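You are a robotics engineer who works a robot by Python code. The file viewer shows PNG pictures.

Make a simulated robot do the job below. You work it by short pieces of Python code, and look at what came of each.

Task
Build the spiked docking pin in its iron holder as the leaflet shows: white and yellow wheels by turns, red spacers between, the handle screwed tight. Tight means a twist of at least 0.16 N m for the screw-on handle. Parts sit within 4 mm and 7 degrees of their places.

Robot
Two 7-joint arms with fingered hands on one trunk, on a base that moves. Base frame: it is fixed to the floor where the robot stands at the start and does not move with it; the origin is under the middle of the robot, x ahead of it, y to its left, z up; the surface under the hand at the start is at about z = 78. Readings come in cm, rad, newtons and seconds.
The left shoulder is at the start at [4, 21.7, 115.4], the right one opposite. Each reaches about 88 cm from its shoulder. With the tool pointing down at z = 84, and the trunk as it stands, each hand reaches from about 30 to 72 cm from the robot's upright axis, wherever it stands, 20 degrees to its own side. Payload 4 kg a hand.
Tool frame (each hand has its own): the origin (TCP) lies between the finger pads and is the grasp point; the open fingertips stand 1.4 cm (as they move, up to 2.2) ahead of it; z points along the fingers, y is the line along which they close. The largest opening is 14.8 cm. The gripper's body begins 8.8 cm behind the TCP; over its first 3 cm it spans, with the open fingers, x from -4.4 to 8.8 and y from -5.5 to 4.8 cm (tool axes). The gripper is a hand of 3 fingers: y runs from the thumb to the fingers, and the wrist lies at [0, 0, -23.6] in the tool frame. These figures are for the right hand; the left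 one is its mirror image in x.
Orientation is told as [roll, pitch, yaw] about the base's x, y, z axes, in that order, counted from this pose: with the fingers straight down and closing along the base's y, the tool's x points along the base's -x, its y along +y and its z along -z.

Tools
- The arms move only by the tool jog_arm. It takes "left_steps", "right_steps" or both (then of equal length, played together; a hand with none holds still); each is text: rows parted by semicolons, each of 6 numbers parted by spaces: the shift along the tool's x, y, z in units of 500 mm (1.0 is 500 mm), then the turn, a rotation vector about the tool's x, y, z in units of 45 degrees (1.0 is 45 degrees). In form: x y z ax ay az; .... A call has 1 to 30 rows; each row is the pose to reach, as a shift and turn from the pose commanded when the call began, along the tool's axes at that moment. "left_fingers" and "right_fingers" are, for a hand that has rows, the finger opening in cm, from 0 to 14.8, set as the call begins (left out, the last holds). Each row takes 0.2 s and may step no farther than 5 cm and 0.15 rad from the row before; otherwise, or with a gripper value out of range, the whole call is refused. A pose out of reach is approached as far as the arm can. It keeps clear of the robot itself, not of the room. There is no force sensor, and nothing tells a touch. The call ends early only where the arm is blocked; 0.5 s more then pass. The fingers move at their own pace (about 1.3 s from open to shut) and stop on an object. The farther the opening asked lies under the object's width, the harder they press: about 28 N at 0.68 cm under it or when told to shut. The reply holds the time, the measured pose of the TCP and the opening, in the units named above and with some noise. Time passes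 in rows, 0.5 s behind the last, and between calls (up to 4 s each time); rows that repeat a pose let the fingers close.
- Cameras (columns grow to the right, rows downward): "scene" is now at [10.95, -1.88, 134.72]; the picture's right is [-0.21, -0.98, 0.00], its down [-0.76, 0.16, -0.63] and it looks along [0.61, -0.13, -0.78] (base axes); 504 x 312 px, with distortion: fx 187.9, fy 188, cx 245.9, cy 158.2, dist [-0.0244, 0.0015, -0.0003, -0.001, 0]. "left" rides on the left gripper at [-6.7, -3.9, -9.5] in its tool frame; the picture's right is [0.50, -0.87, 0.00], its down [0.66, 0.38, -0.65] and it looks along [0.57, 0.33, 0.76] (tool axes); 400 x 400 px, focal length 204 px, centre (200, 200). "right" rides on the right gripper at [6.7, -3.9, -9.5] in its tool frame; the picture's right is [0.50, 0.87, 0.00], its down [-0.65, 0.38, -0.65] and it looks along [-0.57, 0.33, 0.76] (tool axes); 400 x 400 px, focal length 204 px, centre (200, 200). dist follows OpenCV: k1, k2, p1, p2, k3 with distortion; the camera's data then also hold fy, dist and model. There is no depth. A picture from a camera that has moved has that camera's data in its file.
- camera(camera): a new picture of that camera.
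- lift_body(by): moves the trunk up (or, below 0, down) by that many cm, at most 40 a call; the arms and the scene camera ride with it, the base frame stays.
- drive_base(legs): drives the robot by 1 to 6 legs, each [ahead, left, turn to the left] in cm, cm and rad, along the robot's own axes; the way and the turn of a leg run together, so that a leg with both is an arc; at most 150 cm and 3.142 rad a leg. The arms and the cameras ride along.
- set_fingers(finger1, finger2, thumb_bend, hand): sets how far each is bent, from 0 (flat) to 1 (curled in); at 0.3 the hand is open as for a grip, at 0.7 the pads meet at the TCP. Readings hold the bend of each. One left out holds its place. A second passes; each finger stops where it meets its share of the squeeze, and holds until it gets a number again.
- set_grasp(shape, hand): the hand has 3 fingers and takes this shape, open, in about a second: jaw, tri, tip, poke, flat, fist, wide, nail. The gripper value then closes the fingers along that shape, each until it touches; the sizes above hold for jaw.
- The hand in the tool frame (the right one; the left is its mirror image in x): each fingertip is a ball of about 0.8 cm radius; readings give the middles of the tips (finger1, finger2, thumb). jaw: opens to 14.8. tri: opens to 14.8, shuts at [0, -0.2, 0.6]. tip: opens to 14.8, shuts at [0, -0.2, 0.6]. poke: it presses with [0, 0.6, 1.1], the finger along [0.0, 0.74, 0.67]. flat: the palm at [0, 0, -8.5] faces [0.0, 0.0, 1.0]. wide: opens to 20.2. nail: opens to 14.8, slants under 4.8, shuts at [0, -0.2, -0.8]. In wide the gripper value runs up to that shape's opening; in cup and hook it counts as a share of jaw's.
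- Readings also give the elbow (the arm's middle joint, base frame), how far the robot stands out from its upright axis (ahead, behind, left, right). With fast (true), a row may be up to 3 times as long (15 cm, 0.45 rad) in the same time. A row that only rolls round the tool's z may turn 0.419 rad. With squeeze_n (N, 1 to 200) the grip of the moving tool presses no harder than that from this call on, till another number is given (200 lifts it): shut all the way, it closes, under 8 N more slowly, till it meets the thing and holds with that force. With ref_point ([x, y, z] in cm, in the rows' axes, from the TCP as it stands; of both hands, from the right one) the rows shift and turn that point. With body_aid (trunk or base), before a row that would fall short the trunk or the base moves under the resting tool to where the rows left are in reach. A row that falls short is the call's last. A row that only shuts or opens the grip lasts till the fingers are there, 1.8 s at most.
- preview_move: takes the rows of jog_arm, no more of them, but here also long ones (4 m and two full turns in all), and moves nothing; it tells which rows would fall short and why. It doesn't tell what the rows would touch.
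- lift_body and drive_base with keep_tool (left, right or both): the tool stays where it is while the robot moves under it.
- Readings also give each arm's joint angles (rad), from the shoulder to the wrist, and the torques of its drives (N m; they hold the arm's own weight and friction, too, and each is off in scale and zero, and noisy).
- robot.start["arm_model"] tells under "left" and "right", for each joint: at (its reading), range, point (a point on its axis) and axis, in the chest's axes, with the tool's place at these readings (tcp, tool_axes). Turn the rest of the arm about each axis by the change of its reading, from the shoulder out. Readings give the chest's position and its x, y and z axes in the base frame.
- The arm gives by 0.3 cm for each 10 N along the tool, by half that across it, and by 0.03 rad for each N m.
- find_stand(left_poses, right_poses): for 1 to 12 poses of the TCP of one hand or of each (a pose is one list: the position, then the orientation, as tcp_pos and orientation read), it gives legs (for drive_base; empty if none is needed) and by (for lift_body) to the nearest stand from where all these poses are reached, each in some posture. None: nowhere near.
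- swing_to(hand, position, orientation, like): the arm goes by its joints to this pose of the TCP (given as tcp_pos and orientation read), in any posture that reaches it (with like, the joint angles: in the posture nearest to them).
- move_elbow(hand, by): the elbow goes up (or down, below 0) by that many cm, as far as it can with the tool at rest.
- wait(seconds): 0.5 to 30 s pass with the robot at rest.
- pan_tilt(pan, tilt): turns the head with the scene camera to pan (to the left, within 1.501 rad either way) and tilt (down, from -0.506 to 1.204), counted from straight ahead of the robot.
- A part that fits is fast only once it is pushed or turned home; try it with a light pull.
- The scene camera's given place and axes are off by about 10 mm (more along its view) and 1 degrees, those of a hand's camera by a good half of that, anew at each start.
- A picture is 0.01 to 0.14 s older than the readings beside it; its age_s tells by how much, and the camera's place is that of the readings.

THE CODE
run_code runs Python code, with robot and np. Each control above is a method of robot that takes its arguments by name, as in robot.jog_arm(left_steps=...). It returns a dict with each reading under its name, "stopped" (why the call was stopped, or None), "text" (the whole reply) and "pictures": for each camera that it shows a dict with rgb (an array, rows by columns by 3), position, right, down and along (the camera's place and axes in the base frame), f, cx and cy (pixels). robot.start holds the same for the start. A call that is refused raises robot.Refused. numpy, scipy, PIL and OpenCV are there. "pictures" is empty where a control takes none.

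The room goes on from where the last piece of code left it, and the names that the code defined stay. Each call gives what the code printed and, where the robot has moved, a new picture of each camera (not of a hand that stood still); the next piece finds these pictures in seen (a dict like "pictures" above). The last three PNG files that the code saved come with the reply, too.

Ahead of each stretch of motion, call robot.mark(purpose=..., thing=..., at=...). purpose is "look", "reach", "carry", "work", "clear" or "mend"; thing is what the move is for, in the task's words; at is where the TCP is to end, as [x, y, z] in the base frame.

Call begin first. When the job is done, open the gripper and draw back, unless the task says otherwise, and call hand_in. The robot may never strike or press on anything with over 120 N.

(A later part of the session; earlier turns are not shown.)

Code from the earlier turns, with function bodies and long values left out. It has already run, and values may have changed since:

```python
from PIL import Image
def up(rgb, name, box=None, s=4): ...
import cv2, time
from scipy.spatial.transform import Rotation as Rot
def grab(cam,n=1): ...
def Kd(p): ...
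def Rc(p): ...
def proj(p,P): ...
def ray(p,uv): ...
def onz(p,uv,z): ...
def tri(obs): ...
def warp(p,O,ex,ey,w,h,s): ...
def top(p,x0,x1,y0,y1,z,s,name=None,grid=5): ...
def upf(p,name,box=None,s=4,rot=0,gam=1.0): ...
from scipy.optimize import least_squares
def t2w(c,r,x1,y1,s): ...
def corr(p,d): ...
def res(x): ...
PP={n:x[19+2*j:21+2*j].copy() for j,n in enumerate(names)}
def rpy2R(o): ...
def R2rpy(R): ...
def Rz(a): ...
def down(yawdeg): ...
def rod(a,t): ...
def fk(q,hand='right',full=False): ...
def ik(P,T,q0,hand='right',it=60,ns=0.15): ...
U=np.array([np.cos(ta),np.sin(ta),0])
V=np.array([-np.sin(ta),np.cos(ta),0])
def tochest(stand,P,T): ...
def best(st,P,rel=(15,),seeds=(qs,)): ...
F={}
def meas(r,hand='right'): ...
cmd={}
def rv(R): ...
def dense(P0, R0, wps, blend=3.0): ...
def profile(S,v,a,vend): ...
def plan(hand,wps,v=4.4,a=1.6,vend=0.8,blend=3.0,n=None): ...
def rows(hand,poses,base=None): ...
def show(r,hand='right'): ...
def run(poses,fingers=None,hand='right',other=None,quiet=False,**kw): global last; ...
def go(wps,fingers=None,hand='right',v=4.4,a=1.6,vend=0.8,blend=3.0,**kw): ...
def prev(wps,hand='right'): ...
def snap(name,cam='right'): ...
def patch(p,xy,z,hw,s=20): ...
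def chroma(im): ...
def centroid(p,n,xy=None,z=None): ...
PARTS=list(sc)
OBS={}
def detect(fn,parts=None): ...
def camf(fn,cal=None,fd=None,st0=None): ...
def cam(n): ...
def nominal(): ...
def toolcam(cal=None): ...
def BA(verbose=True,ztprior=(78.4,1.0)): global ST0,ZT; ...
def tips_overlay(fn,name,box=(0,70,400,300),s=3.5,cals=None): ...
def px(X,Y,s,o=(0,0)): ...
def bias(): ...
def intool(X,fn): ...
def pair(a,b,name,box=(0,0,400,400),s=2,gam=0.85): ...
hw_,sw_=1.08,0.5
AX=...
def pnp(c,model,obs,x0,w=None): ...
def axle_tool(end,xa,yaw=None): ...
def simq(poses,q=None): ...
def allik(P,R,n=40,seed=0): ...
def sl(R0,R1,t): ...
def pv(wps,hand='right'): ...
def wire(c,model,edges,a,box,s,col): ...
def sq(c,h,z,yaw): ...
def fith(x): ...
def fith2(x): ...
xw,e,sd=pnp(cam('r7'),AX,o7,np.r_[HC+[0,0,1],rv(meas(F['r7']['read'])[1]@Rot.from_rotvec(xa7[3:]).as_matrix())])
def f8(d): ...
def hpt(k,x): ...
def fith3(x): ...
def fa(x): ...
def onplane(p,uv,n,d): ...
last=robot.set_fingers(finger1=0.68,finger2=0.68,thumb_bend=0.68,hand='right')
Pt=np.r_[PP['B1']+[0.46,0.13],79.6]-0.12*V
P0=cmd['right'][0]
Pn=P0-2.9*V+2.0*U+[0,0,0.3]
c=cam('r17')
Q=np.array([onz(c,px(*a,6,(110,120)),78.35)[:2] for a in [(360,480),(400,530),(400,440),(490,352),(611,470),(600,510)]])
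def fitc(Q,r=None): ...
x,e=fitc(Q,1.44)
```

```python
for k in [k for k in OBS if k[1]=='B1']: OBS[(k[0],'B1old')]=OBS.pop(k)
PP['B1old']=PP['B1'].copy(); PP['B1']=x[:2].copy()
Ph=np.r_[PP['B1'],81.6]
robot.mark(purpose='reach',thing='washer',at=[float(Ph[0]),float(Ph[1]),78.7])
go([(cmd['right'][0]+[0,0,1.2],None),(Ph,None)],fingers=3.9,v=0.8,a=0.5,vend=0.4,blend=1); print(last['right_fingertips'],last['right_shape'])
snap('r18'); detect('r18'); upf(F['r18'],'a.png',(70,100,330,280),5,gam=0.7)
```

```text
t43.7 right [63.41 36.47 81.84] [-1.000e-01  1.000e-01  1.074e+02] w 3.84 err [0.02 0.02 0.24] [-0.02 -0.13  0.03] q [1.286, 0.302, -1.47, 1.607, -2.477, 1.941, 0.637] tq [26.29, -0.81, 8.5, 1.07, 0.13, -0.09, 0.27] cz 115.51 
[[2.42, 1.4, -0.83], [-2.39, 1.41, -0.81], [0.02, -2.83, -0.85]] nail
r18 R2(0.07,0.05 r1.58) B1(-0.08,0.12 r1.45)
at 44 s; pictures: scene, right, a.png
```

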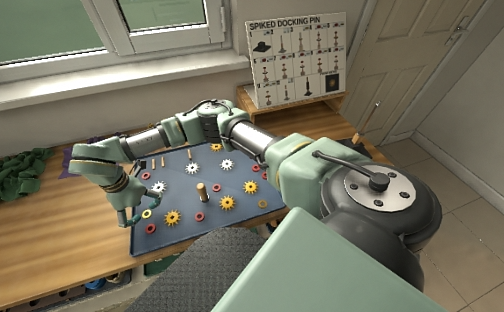

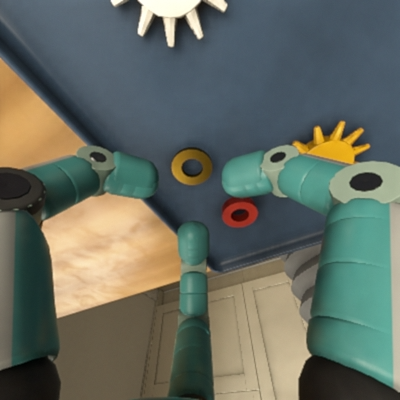

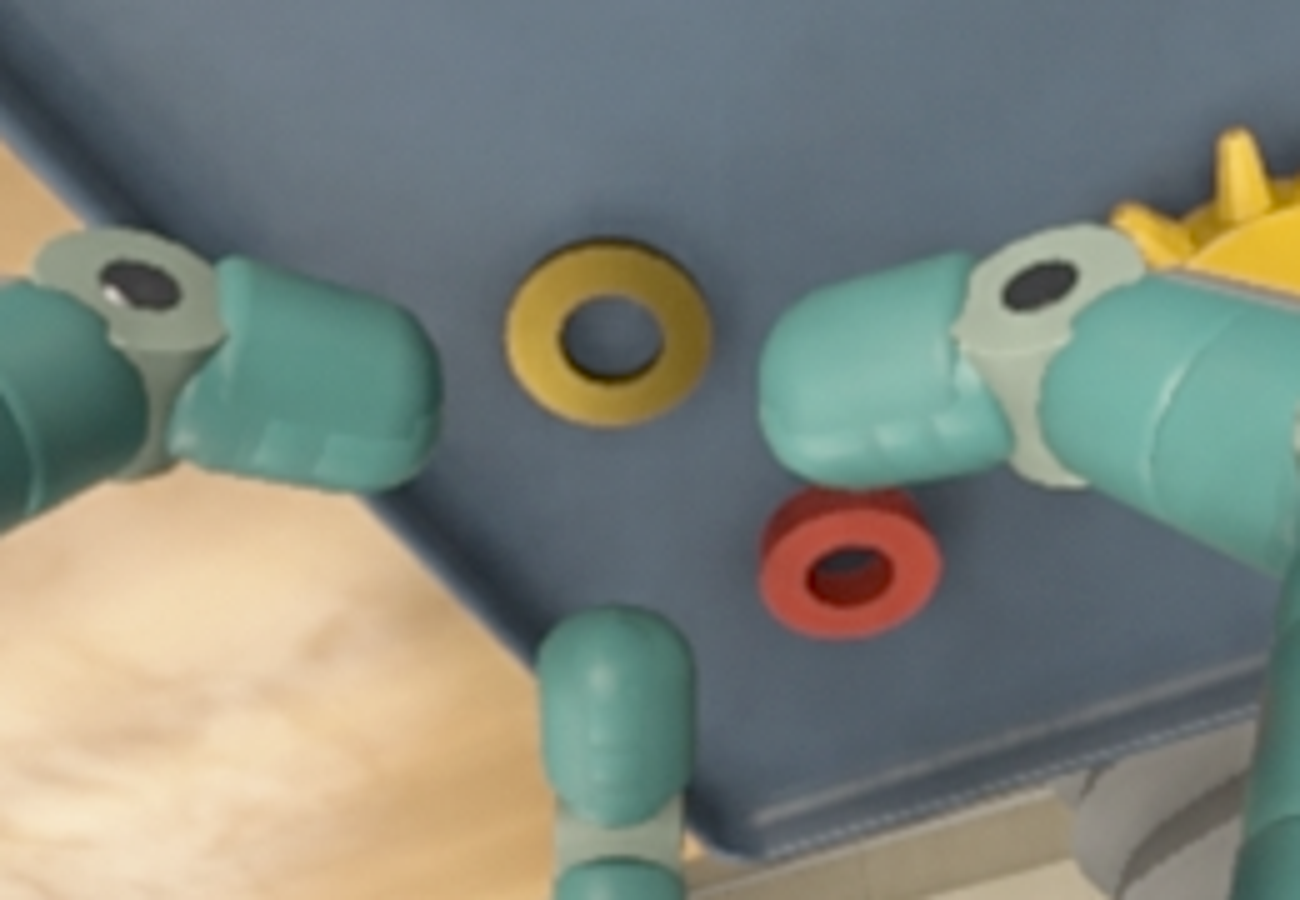

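```python
c=centroid(cam('r18'),'B1'); PP['B1']=c[0]
go([(np.r_[PP['B1'],78.3],None)],v=1.2,a=0.5,vend=0.2); print(last['right_fingertips'])
snap('r19'); upf(F['r19'],'a.png',(70,100,330,280),5,gam=0.7)
```

```text
t45.4 right [63.24 36.7  78.47] [-1.000e-01  1.000e-01  1.074e+02] w 3.83 err [-0.07  0.12  0.17] [-0.02 -0.13  0.03] q [1.23, 0.288, -1.487, 1.566, -2.503, 1.883, 0.644] tq [24.75, -0.4, 7.58, 2.04, 0.14, -0.15, 0.3] cz 115.51 
[[2.35, 1.36, -0.78], [-2.39, 1.41, -0.81], [0.02, -2.83, -0.85]]
at 45 s; pictures: scene, right, a.png
```

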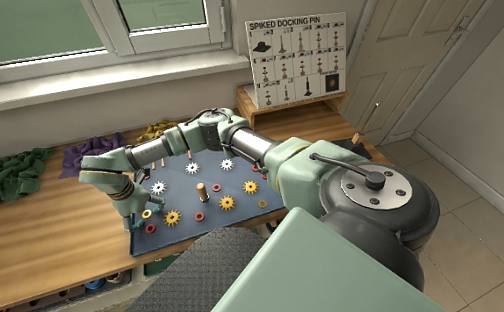

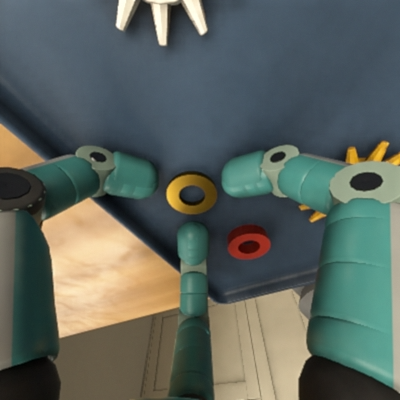

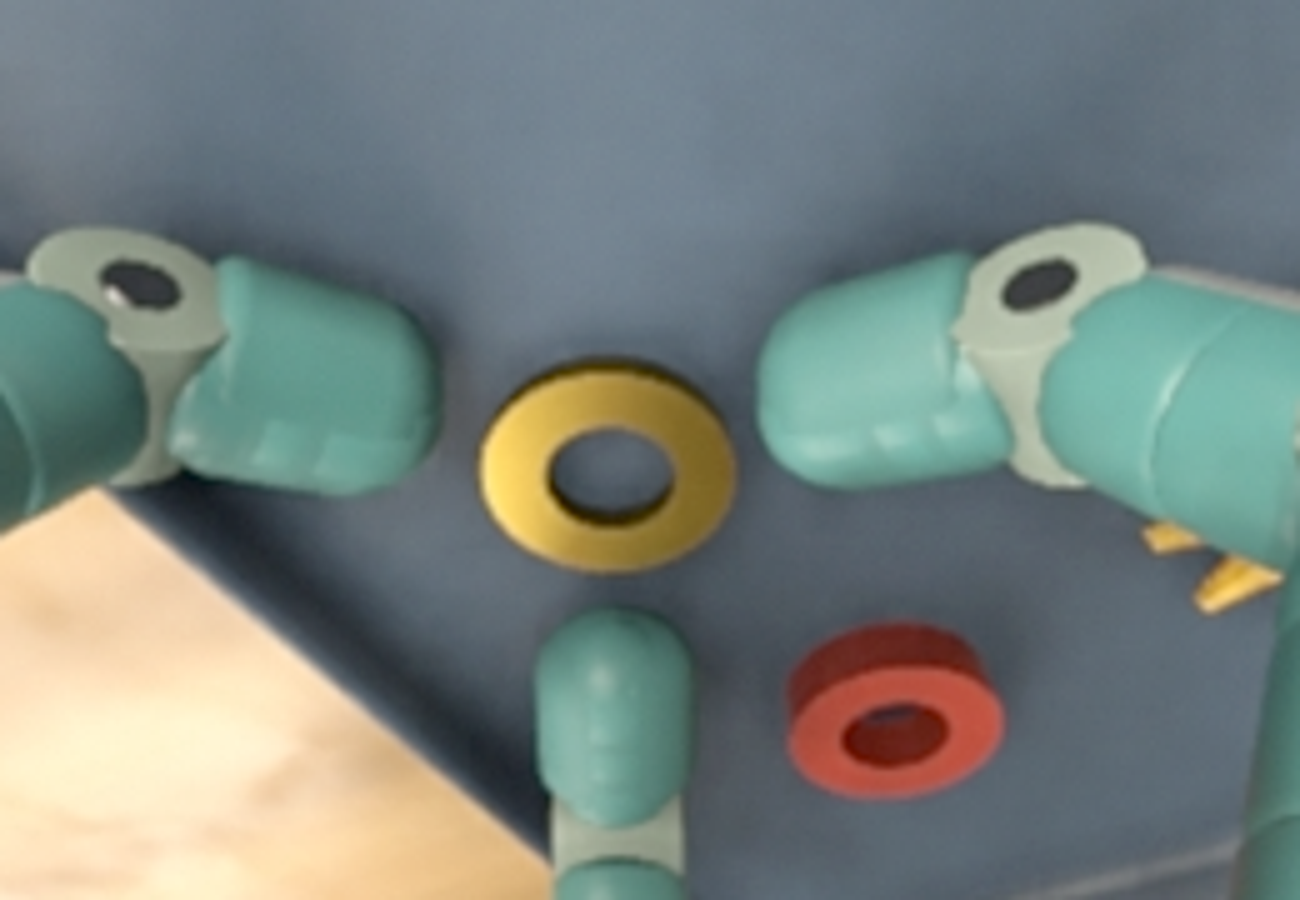

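```python
detect('r19',['B1','R2'])
run([(cmd['right'][0]+[0,0,-0.25],cmd['right'][1])]); print(last['right_fingertips'])
snap('r20'); detect('r20',['B1','R2'])
```

```text
r19 B1(0.18,-0.14 r1.47) R2(0.39,-0.13 r1.63)
t45.8 right [63.21 36.66 78.44] [-1.000e-01  1.000e-01  1.074e+02] w 3.88 err [-0.1   0.08  0.39] [-0.02 -0.13  0.03] q [1.229, 0.29, -1.487, 1.567, -2.503, 1.883, 0.644] tq [22.93, -0.51, 6.85, 1.41, 0.04, -0.21, 0.37] cz 115.51 
[[2.35, 1.36, -0.78], [-2.39, 1.41, -0.81], [0.02, -2.83, -0.85]]
r20 B1(0.19,-0.14 r1.47) R2(0.40,-0.13 r1.63)
at 46 s; pictures: scene
```

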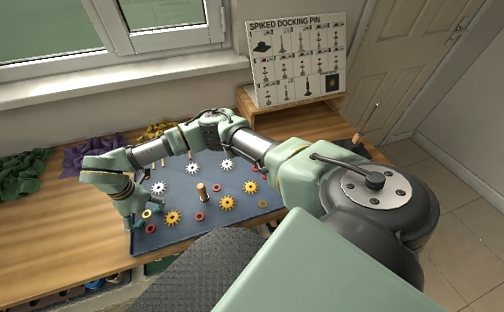

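```python
run([(cmd['right'][0]+[0,0,0.12],cmd['right'][1])],fingers=0,squeeze_n=5); print(last['right_fingertips'])
snap('r21')
if last['right_gripper_width']>3.3:
    run([cmd['right']]*4); print(last['right_fingertips']); snap('r21')
upf(F['r21'],'a.png',(70,100,330,280),5,gam=0.7)
```

```text
t46.6 right [63.26 36.77 78.51] [-1.000e-01  1.000e-01  1.074e+02] w 2.73 err [-0.05  0.19  0.34] [-0.02 -0.13  0.03] q [1.229, 0.29, -1.487, 1.566, -2.505, 1.881, 0.644] tq [24.05, -0.87, 7.62, 1.51, 0.04, -0.2, 0.34] cz 115.51 
[[1.77, 1.01, -0.91], [-1.63, 0.94, -0.93], [-0.01, -2.11, -0.85]]
at 47 s; pictures: scene, right, a.png
```

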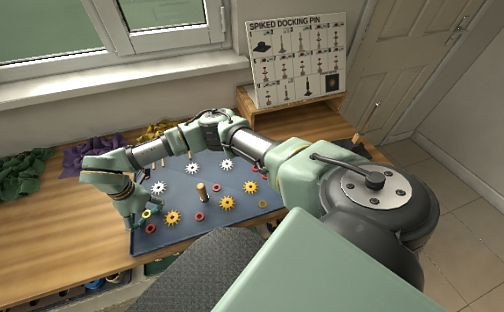

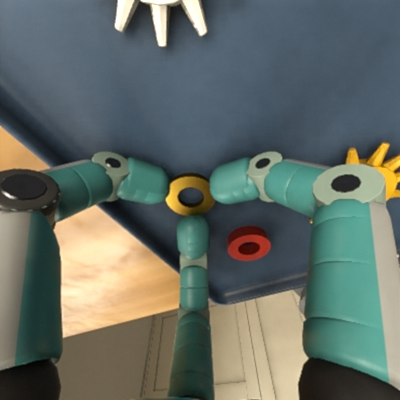

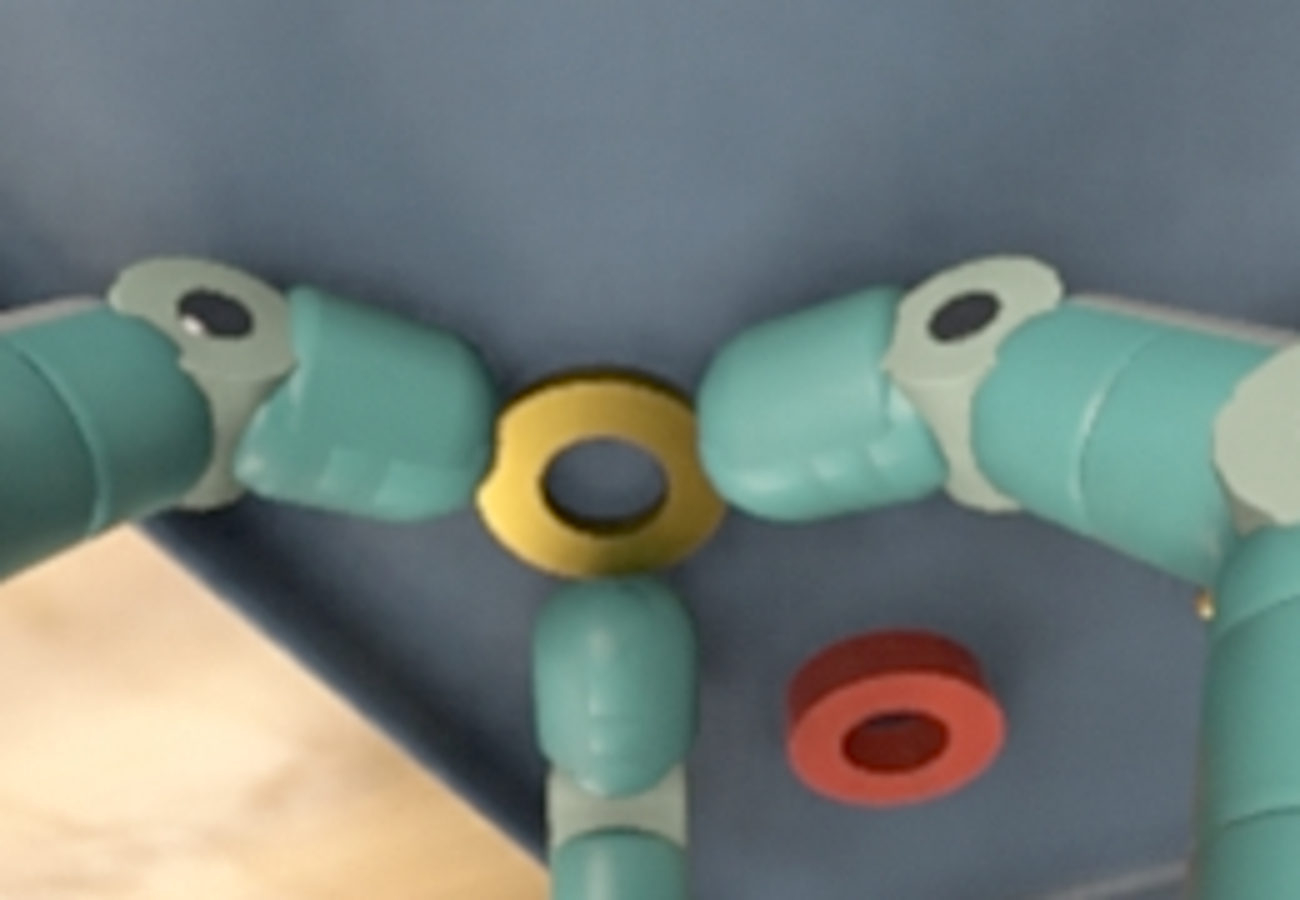

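```python
robot.mark(purpose='carry',thing='washer',at=[46.7,-41.4,104])
P0,R0_=cmd['right']
run([(P0+[0,0,z],R0_) for z in (0.6,1.4,2.2,3.2,4.2,5.0)]); print(last['right_fingertips'])
snap('r22'); upf(F['r22'],'a.png',(70,100,330,280),5,gam=0.7)
```

```text
t48.4 right [63.26 36.61 83.25] [0.000e+00 1.000e-01 1.074e+02] w 2.27 err [-0.05  0.03  0.08] [-0.05 -0.02  0.03] q [1.319, 0.3, -1.471, 1.618, -2.452, 1.957, 0.644] tq [27.39, -0.98, 8.27, 0.59, 0.15, -0.22, 0.22] cz 115.51 
[[1.61, 0.87, -0.87], [-1.49, 0.91, -0.85], [-0.01, -2.11, -0.85]]
at 48 s; pictures: scene, right, a.png
```

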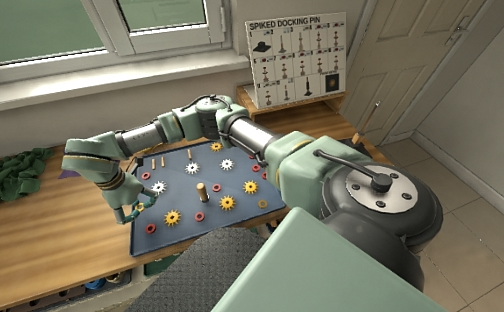

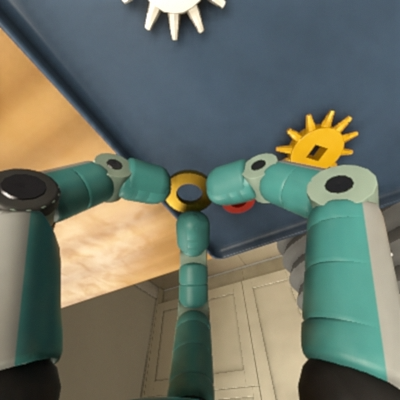

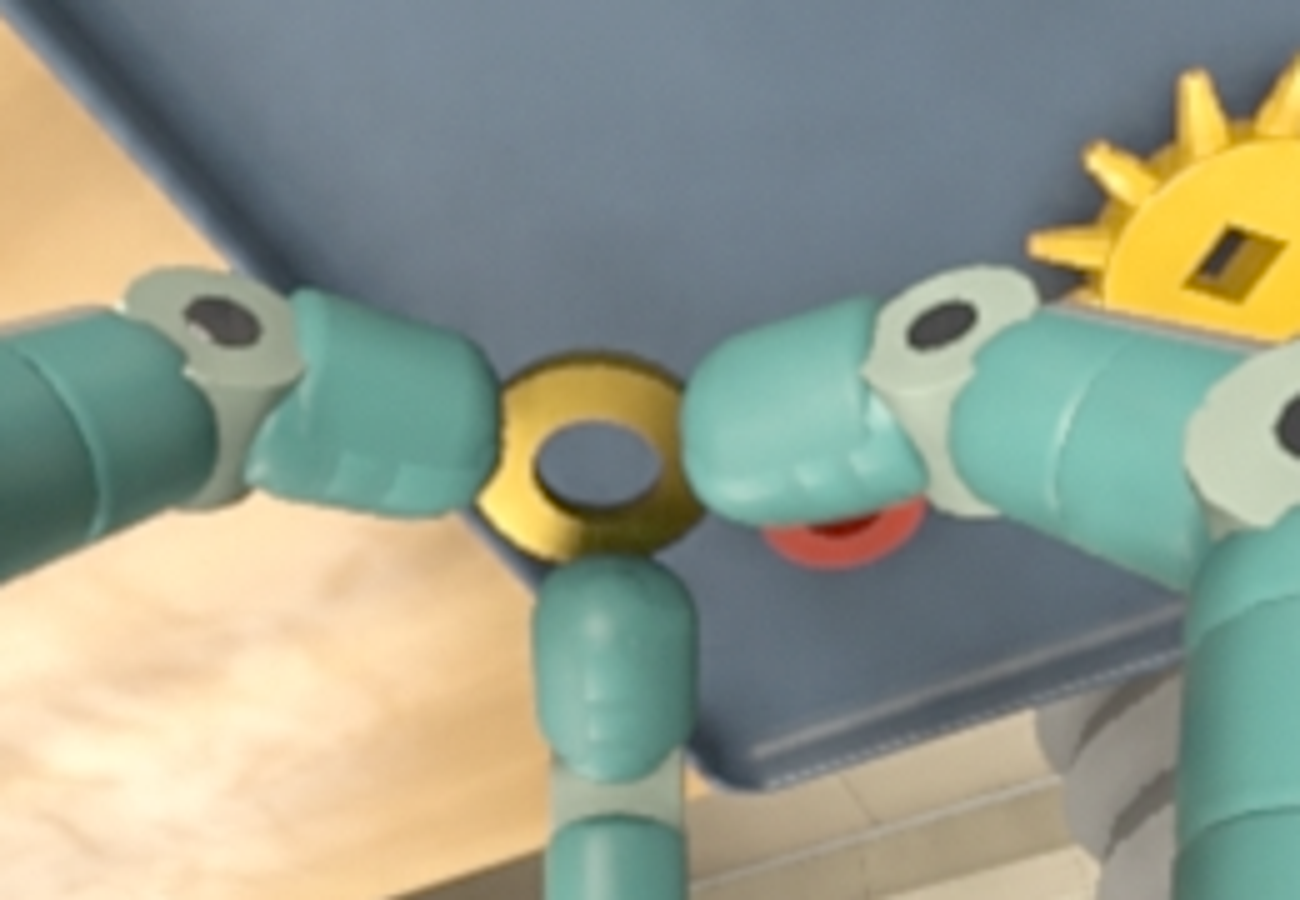

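```python
c=cam('r11'); o11={'sE_far':px(924,4,3),'sE_near':px(997,78,3),'hN_near':px(494,757,3),'hN_far':px(402,715,3)}
def fa(x):
    Rw=Rot.from_rotvec(x[3:]).as_matrix(); r=[proj(c,x[:3]+Rw@AX[k])-uv for k,uv in o11.items()]
    t=(83.4-x[2])/Rw[2,0]
    for uv,sy in ((px(356,790,3),-1),(px(436,821,3),1)): r.append((proj(c,x[:3]+Rw@[t,sy*hw_,-hw_])-uv)*0.7)
    return np.concatenate(r)
s=least_squares(fa,xw); Rw=Rot.from_rotvec(s.x[3:]).as_matrix(); print(s.x[:3],Rw[:,0],np.round(s.fun,1),np.degrees(np.arctan2(Rw[1,2],Rw[0,2]))+90)
TOP=s.x[:3]+22.2*Rw[:,0]; print(TOP)
def arc(Pa,Pb,ya,yb,rmin=47,zmid=None,n=3):
    # waypoints on an arc round the right shoulder
    S=np.array([24.9,6.5]); a=Pa[:2]-S; b=Pb[:2]-S; ra,rb=np.linalg.norm(a),np.linalg.norm(b); aa,ab=np.arctan2(a[1],a[0]),np.arctan2(b[1],b[0]); w=[]
    for t in np.arange(1,n+1)/(n+1):
        r=ra+(rb-ra)*t; an=aa+(ab-aa)*t
        w.append((np.r_[S+r*np.array([np.cos(an),np.sin(an)]),Pa[2]+(Pb[2]-Pa[2])*np.sin(t*np.pi/2)**0.8],down(ya+(yb-ya)*t)))
    return w+[(np.array(Pb,float),down(yb))]
w=arc(cmd['right'][0],np.r_[TOP[:2],104.8],107.4,30); print([np.round(p,1) for p,_ in w],pv(w))
o=simq(plan('right',w)); print([np.round(q,1).tolist() for q,e,el in o[::3]],o[-1])
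```

```text
[ 46.75602643 -41.37148546  79.2950359 ] [-0.01237681 -0.01979353  0.99972748] [-0.   0.2  0.1 -0.3 -0.3 -0.2  0.3  0.4  0.1 -0.2 -0.2  0. ] -21.57334410441969
[ 46.48126123 -41.81090177 101.48898592]
[array([73.6, 16.9, 93.2]), array([74.3, -5.7, 99.6]), array([ 64.7, -26.8, 103.5]), array([ 46.5, -41.8, 104.8])] (25, 'every row is in reach')
[[1.3, 0.3, -1.5, 1.6, -2.4, 1.9, 0.6], [1.5, 0.5, -1.5, 1.7, -2.3, 1.9, 0.6], [1.6, 0.8, -1.6, 1.6, -2.2, 1.9, 0.5], [1.7, 1.0, -1.6, 1.6, -2.1, 2.0, 0.4], [1.9, 1.2, -1.7, 1.5, -2.2, 2.1, 0.3], [2.1, 1.4, -1.8, 1.5, -2.4, 2.3, 0.1], [2.2, 1.6, -1.7, 1.4, -2.8, 2.7, -0.3], [1.6, 1.9, -1.2, 1.4, -2.8, 2.6, -0.3], [1.4, 2.0, -1.1, 1.3, -2.5, 2.4, -0.3]] (array([ 1.39352354,  1.99019038, -1.08362163,  1.33226152, -2.52150597,
        2.44998024, -0.2567551 ]), np.float64(3.135274241700554e-14), array([ 22.93804551, -29.80946822, 119.28097661]))
at 48 s; pictures: scene
```

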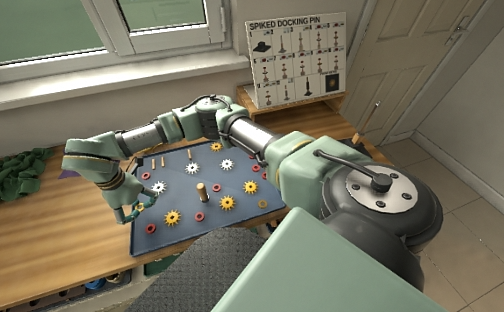

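```python
def simq(poses,q=None,dz=0,ns=0.03):
    q=np.array(last['right_joint angles']) if q is None else q; C=np.array(last['chest position'])+[0,0,dz]; Rch=np.array(last['chest axes']).T; out=[]
    for P,R in poses:
        q,e,m=ik(Rch.T@(P-C),Rch.T@R,q,it=12,ns=ns); out.append((q,e,C+Rch@fk(q,'right',True)[2][3]))
    return out
w=[(np.array([66,14,95.]),down(88)),(np.array([62,-16,103.]),down(58)),(np.r_[TOP[:2],104.8],down(30))]
print(pv(w))
for dz in (0,5):
  for ns in (0,0.03):
    o=simq(plan('right',w,blend=10),dz=dz,ns=ns); print(dz,ns,[np.round(q,1).tolist() for q,e,el in o[::3]],np.round(o[-1][2]),max(e for q,e,el in o))
```

```text
(23, 'every row is in reach')
0 0 [[1.3, 0.3, -1.5, 1.6, -2.4, 2.0, 0.6], [1.4, 0.6, -1.4, 1.8, -2.4, 2.0, 0.7], [1.5, 0.9, -1.4, 2.0, -2.3, 2.1, 0.6], [1.5, 1.2, -1.3, 2.0, -2.3, 2.2, 0.6], [1.7, 1.5, -1.4, 1.9, -2.3, 2.4, 0.3], [1.7, 1.7, -1.3, 1.8, -2.5, 2.6, 0.0], [1.6, 1.9, -1.2, 1.6, -2.7, 2.6, -0.2], [1.5, 2.0, -1.1, 1.4, -2.7, 2.6, -0.4]] [ 24. -30. 118.] 5.81999719834841e-14
0 0.03 [[1.3, 0.3, -1.5, 1.6, -2.4, 1.9, 0.7], [1.4, 0.6, -1.5, 1.8, -2.3, 1.9, 0.7], [1.6, 0.9, -1.5, 2.0, -2.2, 2.0, 0.7], [1.7, 1.2, -1.6, 2.0, -2.2, 2.1, 0.6], [1.9, 1.5, -1.6, 1.9, -2.3, 2.3, 0.4], [1.9, 1.7, -1.5, 1.8, -2.6, 2.6, -0.0], [1.6, 1.9, -1.2, 1.6, -2.6, 2.6, -0.2], [1.4, 2.0, -1.1, 1.4, -2.5, 2.4, -0.2]] [ 23. -30. 120.] 2.9090568756903965e-13
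5 0 [[1.2, 0.3, -1.5, 1.6, -2.5, 1.9, 0.6], [1.3, 0.6, -1.4, 1.8, -2.4, 2.0, 0.7], [1.4, 0.9, -1.4, 2.0, -2.4, 2.0, 0.7], [1.4, 1.2, -1.3, 2.0, -2.3, 2.1, 0.6], [1.4, 1.5, -1.3, 1.9, -2.3, 2.1, 0.5], [1.5, 1.7, -1.3, 1.8, -2.3, 2.2, 0.3], [1.4, 1.9, -1.3, 1.7, -2.3, 2.2, 0.1], [1.4, 2.0, -1.3, 1.4, -2.3, 2.1, -0.0]] [ 22. -30. 124.] 4.064822043826997e-14
5 0.03 [[1.2, 0.3, -1.5, 1.6, -2.5, 1.8, 0.7], [1.4, 0.6, -1.5, 1.8, -2.4, 1.9, 0.8], [1.5, 0.9, -1.5, 2.0, -2.2, 1.9, 0.8], [1.6, 1.2, -1.5, 2.0, -2.2, 1.9, 0.7], [1.7, 1.5, -1.6, 1.9, -2.2, 2.1, 0.5], [1.7, 1.7, -1.5, 1.8, -2.3, 2.3, 0.2], [1.5, 1.9, -1.3, 1.7, -2.3, 2.2, 0.1], [1.4, 2.0, -1.3, 1.4, -2.2, 2.1, -0.0]] [ 22. -30. 125.] 4.826194172798697e-14
at 48 s; pictures: scene
```

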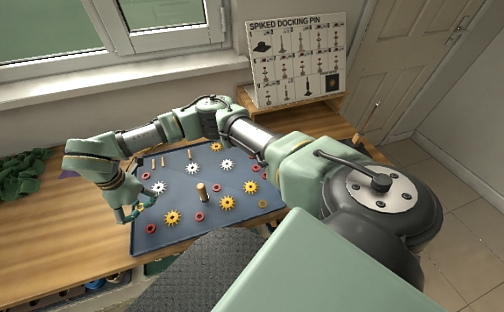

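```python
def lift(by):
    global last
    r=robot.lift_body(by=by); last=r
    for h in cmd: cmd[h]=(cmd[h][0]+[0,0,by],cmd[h][1])
    show(r)
lift(5)
w=[(np.array([66,14,97.]),down(88)),(np.array([62,-16,103.5]),down(58)),(np.r_[TOP[:2],104.8],down(30))]
print(pv(w))
go(w,v=4.4,a=1.2,vend=0.5,blend=10); print(last['right_fingertips'],last['right_elbow'])
snap('r23'); upf(F['r23'],'a.png',(100,60,290,260),6,gam=0.6)
```

```text
t49.7 right [63.3  36.61 88.27] [0.000e+00 1.000e-01 1.074e+02] w 2.27 err [-0.01  0.03  0.1 ] [-0.05 -0.02  0.03] q [1.319, 0.302, -1.468, 1.621, -2.454, 1.962, 0.641] tq [26.85, -0.03, 8.23, 1.41, 0.1, -0.1, 0.29] cz 120.29 
(23, 'every row is in reach')
t55.6 right [ 46.36 -41.71 104.99] [-0.1 -0.1 30.1] w 2.18 err [-0.12  0.1   0.19] [-0.07 -0.11  0.14] q [1.431, 2.037, -1.267, 1.41, -2.304, 2.185, -0.052] tq [-1.46, 2.66, 8.39, -0.07, 0.11, -0.17, 0.34] cz 120.58 
[[1.44, 0.86, -0.78], [-1.42, 0.93, -0.71], [0.03, -2.0, -0.85]] [21.17, -29.89, 123.59]
at 56 s; pictures: scene, right, left, a.png
```

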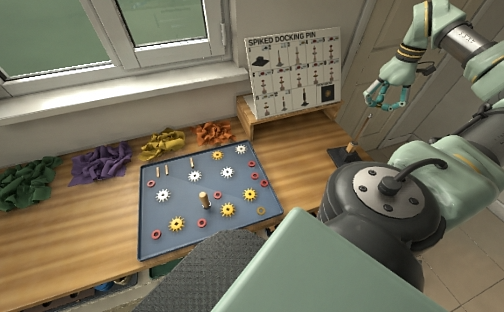

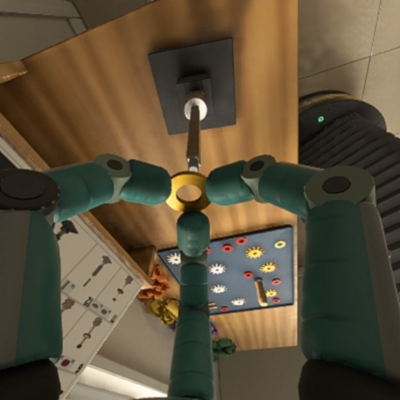

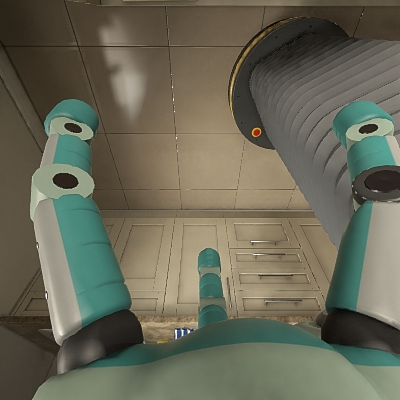

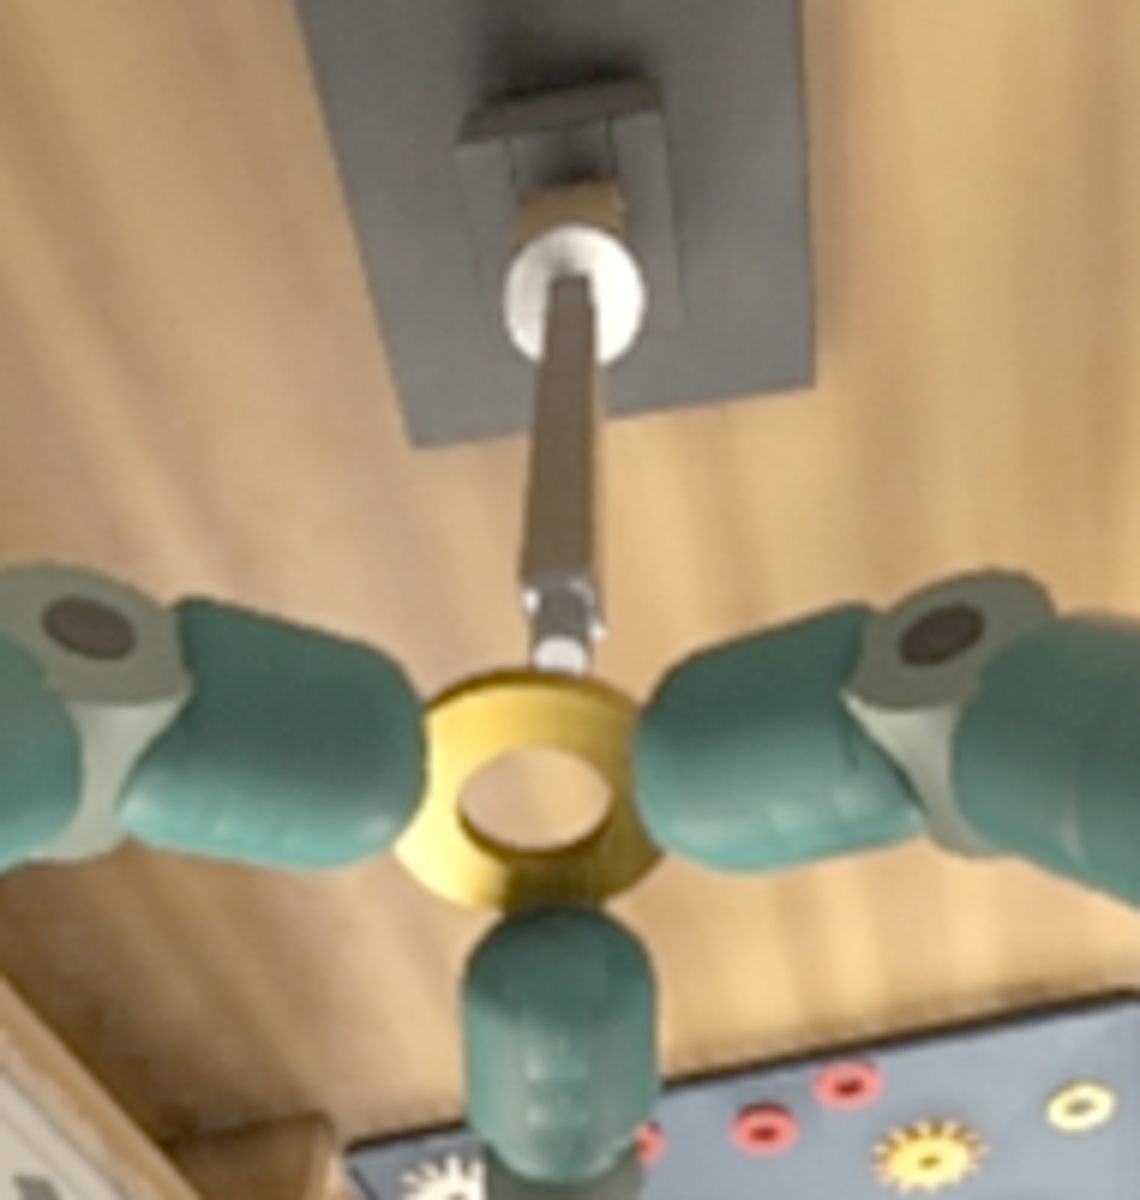

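```python
detect('r18',['R2','B1']); detect('r19',['R2','B1']); detect('r23'); detect('r13'); 
for k in [k for k in OBS if k[0]=='r20']: OBS.pop(k)
NOM=nominal(); BA()
def samp(img,uv):
    uv=np.asarray(uv,np.float32); sh=uv.shape[:-1]
    return cv2.remap(img,uv.reshape(-1,1,2)[...,0].copy(),uv.reshape(-1,1,2)[...,1].copy(),cv2.INTER_CUBIC).reshape(sh+img.shape[2:])
def toolview(fn,z,hw=3.5,s=100,gam=0.7):
    # picture rectified on the tool plane z, turned so that the camera lies toward the top
    p=toolcam(); p['rgb']=255*(F[fn]['rgb']/255.)**gam
    return warp(p,np.array([0,0,z])-hw*ER-hw*ED,ER,ED,2*hw,2*hw,s).copy()
ER=np.array([0.5,0.866,0]); ED=np.array([-0.866,0.5,0])
def gridim(im,hw,s):
    for k in np.arange(-int(hw),int(hw)+1):
        c=int((hw+k)*s); cv2.line(im,(c,0),(c,10),(0,255,0),1); cv2.line(im,(0,c),(10,c),(0,255,0),1)
    c=int(hw*s); cv2.drawMarker(im,(c,c),(0,255,0),cv2.MARKER_CROSS,14,1); return im
P,R=meas(F['r23']['read']); print(P)
Image.fromarray(np.hstack([gridim(toolview('r23',0.45,2.5,130),2.5,130),gridim(toolview('r23',P[2]-101.5,2.5,130),2.5,130)])).save('a.png')
Image.fromarray(np.hstack([gridim(toolview('r21',0.25,2.5,130),2.5,130),gridim(toolview('r22',0.45,2.5,130),2.5,130)])).save('b.png')
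print(onz(cam('r23'),px(560,655,6,(100,60)),101.5))
```

```text
r18 R2(0.07,0.05 r1.58) B1(0.00,0.00 r1.45)
r19 R2(0.39,-0.13 r1.63) B1(0.18,-0.14 r1.47)
r23 W1(-0.18,-0.86 r3.02) W2(-0.04,-0.69 r2.99) R6(-0.12,-0.55 r1.56) R5(0.02,-0.36 r1.48) Y3(-0.07,-0.42 r2.50) B2(-0.02,-0.31 r1.72) Y2(0.05,-0.39 r2.61) R4(-0.19,-0.71 r1.55) R3(-0.04,-0.81 r1.64) R2(-0.06,-1.06 r1.63)
r13 R1(-0.04,-0.51 r1.65) W1(0.12,-0.30 r2.96) W2(0.11,-0.28 r2.90) Y4(0.02,-0.18 r2.54) W3(0.02,-0.22 r2.86) R7(0.08,-0.28 r1.57) R6(0.07,-0.27 r1.58) R5(0.09,-0.19 r1.49) Y3(0.03,-0.29 r2.50) R4(-0.00,-0.39 r1.56) R3(0.06,-0.53 r1.66) R2(0.06,-0.49 r1.66)
calR [ 5.175e-01  4.980e-02  7.645e-01 -1.020e-02 -5.000e-04 -1.140e-02] sd [0.0615 0.0655 0.1014 0.0014 0.0016 0.0018]
ZT 78.185 0.111 ST0 [ 0.09  -0.059  0.001] toolcam [ 6.56 -3.25 -8.88]
{'l0': 0.2, 'l1': 0.08, 'r0': 0.16, 'r1': 0.22, 'r13': 0.13, 'r14': 0.03, 'r17': 0.13, 'r18': 0.08, 'r19': 0.12, 'r2': 0.4, 'r23': 0.17, 'r3': 0.15, 's0': 0.23, 's1': 0.17, 's2': 0.14}
{'hE_far': array([84.29, 31.82, 81.08]), 'hE_near': array([82.09, 32.36, 81.06]), 'hN_far': array([82.38, 24.28, 81.07]), 'hN_near': array([80.33, 24.61, 81.28]), 'sE_far': array([78.71, 11.56, 80.39]), 'sE_near': array([77.74, 11.79, 80.45])}
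[ 46.36 -41.71 104.99]
[ 46.61724375 -41.46652103 101.5       ]
at 56 s; pictures: a.png, b.png
```

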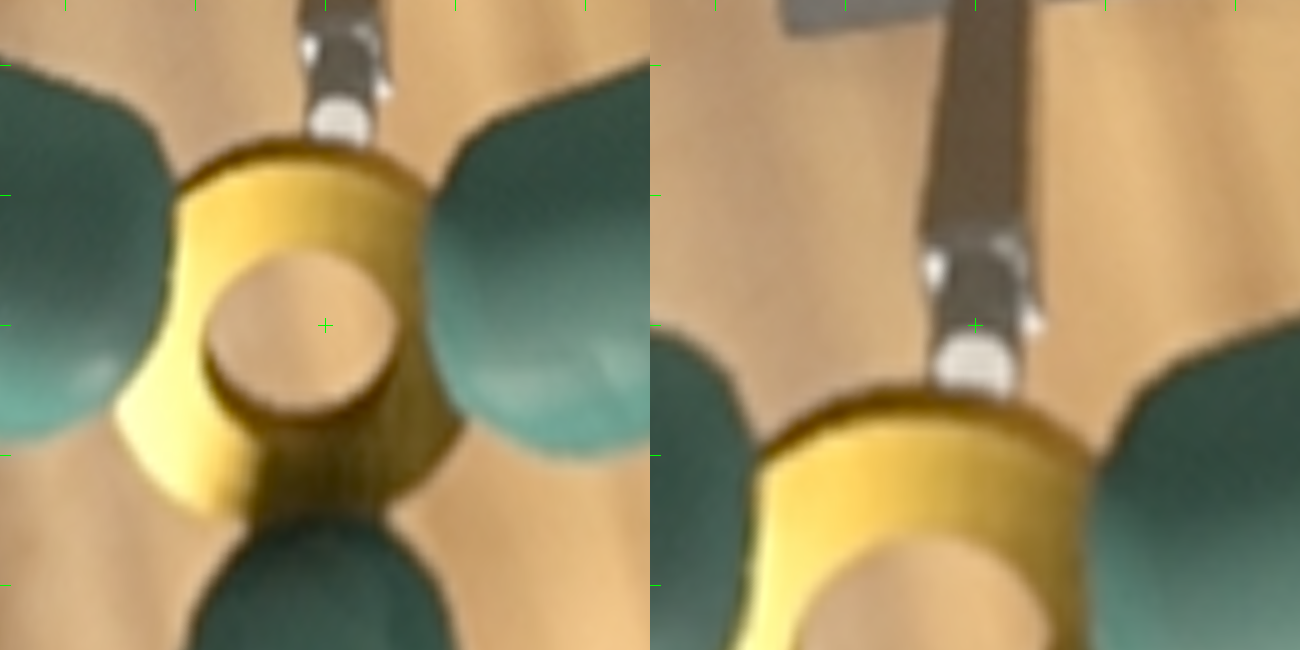

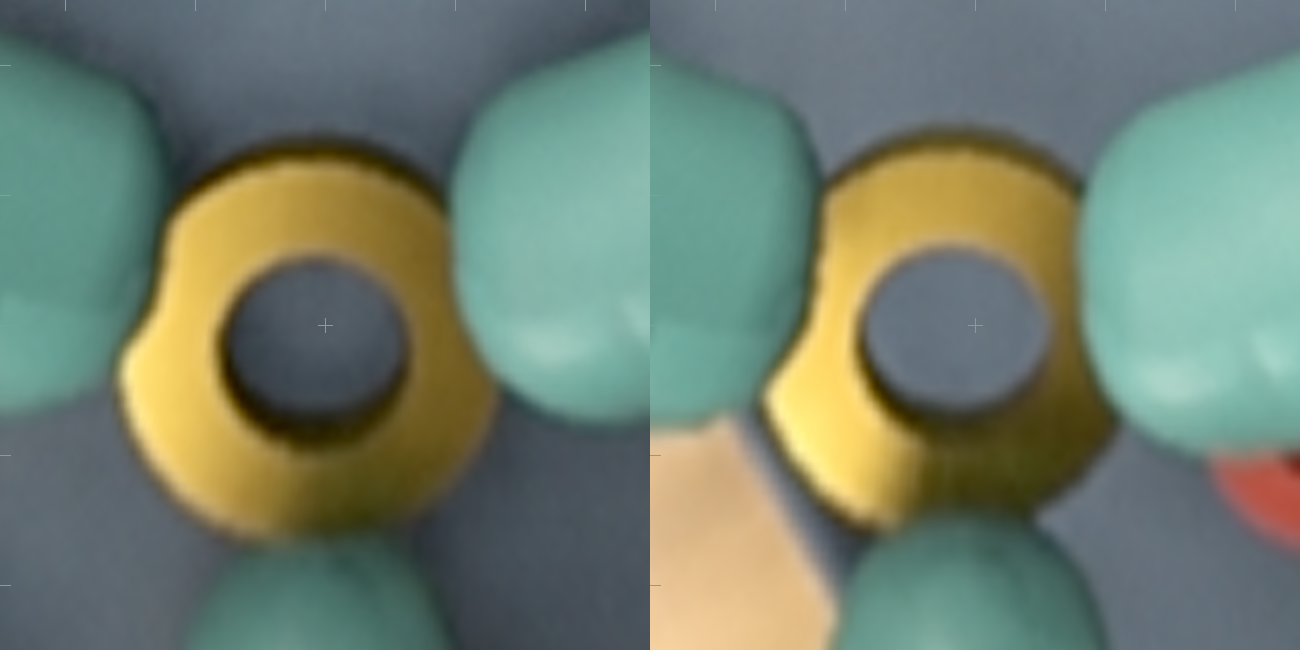

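```python
ZS=101.5
def shift(dR_,dD_,dz,**kw):
    P,R=cmd['right']; return P+R@(dR_*ER+dD_*ED)+[0,0,dz]
go([(shift(0.18,0.35,-1.5),None),(shift(0.18,0.35,-2.8),None)],v=1.0,a=0.5,vend=0.3,blend=1); print(last['right_fingertips'])
snap('r24'); P,R=meas(last)
Image.fromarray(np.hstack([gridim(toolview('r24',0.3,2.5,130),2.5,130),gridim(toolview('r24',P[2]-ZS,2.5,130),2.5,130)])).save('a.png')
```

```text
t56.9 right [ 46.49 -41.34 102.16] [-0.1 -0.1 30.1] w 2.18 err [-0.01  0.08  0.16] [-0.07 -0.11  0.14] q [1.517, 2.042, -1.374, 1.445, -2.299, 2.129, 0.0] tq [-2.0, 1.16, 8.19, -0.02, 0.11, -0.28, 0.34] cz 120.29 
[[1.44, 0.86, -0.78], [-1.42, 0.93, -0.71], [0.03, -2.0, -0.85]]
at 57 s; pictures: scene, right, a.png
```

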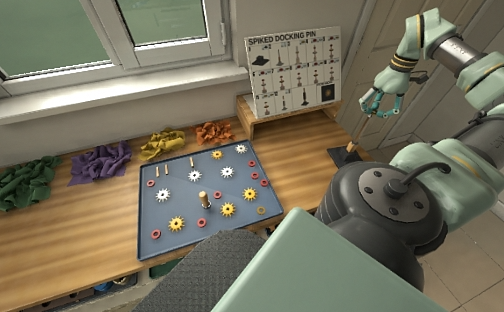

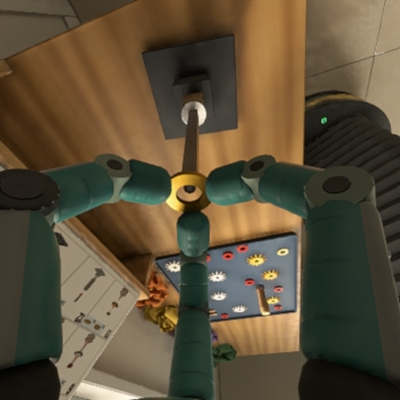

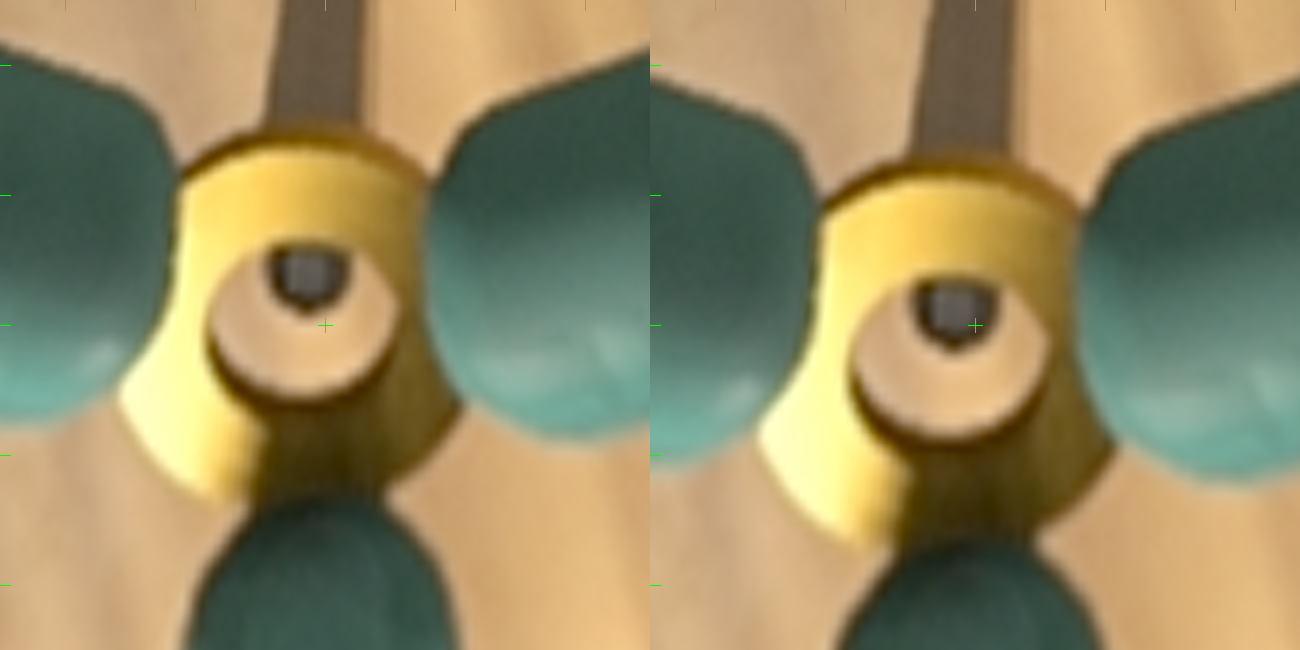

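```python
go([(shift(0.0,-0.05,-1.1),None)],v=0.5,a=0.4,vend=0.3); print(last['right_fingertips'])
snap('r25'); P,R=meas(last)
Image.fromarray(np.hstack([gridim(toolview('r25',0.3,2.0,160),2.0,160),gridim(toolview('r25',P[2]-ZS,2.0,160),2.0,160)])).save('a.png')
```

```text
t58.1 right [ 46.34 -41.33 101.13] [-0.1 -0.1 30.1] w 2.18 err [-0.14  0.13  0.23] [-0.07 -0.11  0.14] q [1.541, 2.044, -1.415, 1.445, -2.288, 2.096, 0.016] tq [-1.49, 0.05, 7.74, -1.01, 0.21, -0.17, 0.34] cz 120.29 
[[1.44, 0.86, -0.78], [-1.42, 0.93, -0.71], [0.03, -2.0, -0.85]]
at 58 s; pictures: scene, right, a.png
```

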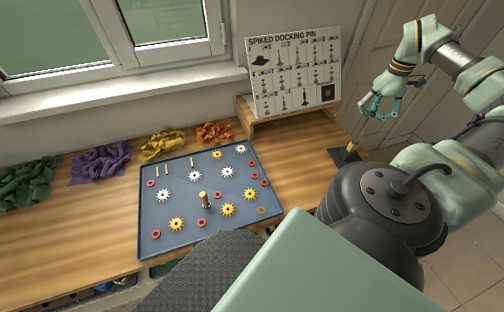

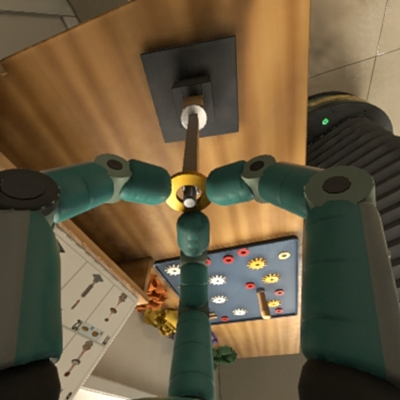

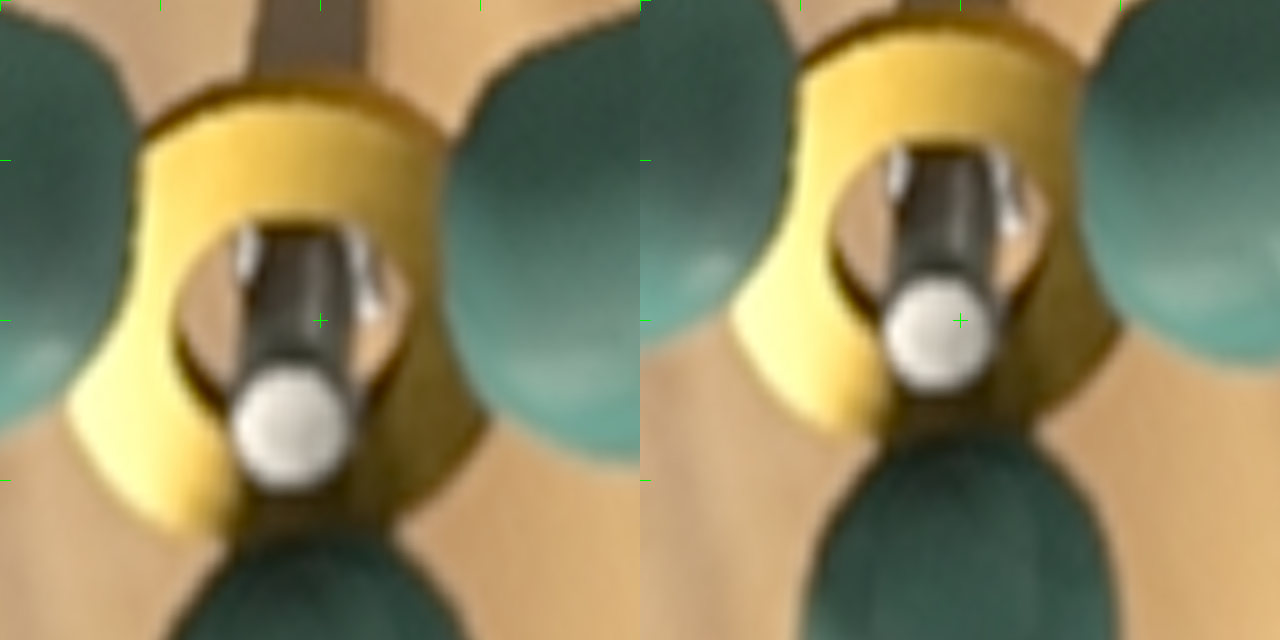

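```python
P0,R0_=cmd['right']; Pn=shift(0.03,0.04,0)
run([(Pn+[0,0,-z],R0_) for z in (0.3,0.6,0.9,1.3,2.0,3.0,4.2,5.2,5.8)]); print(last['right_fingertips'])
snap('r26'); upf(F['r26'],'a.png',(100,80,290,330),5,gam=0.6)
```

```text
t60.3 right [ 46.37 -41.23  95.27] [-0.1 -0.1 30.1] w 2.24 err [-0.1   0.18  0.17] [-0.07 -0.11  0.14] q [1.7, 2.056, -1.648, 1.461, -2.269, 1.95, 0.099] tq [-2.08, -2.1, 8.19, -0.22, 0.01, -0.2, 0.32] cz 120.31 
[[1.44, 0.86, -0.78], [-1.5, 0.89, -0.93], [0.03, -2.0, -0.85]]
at 60 s; pictures: scene, right, a.png
```

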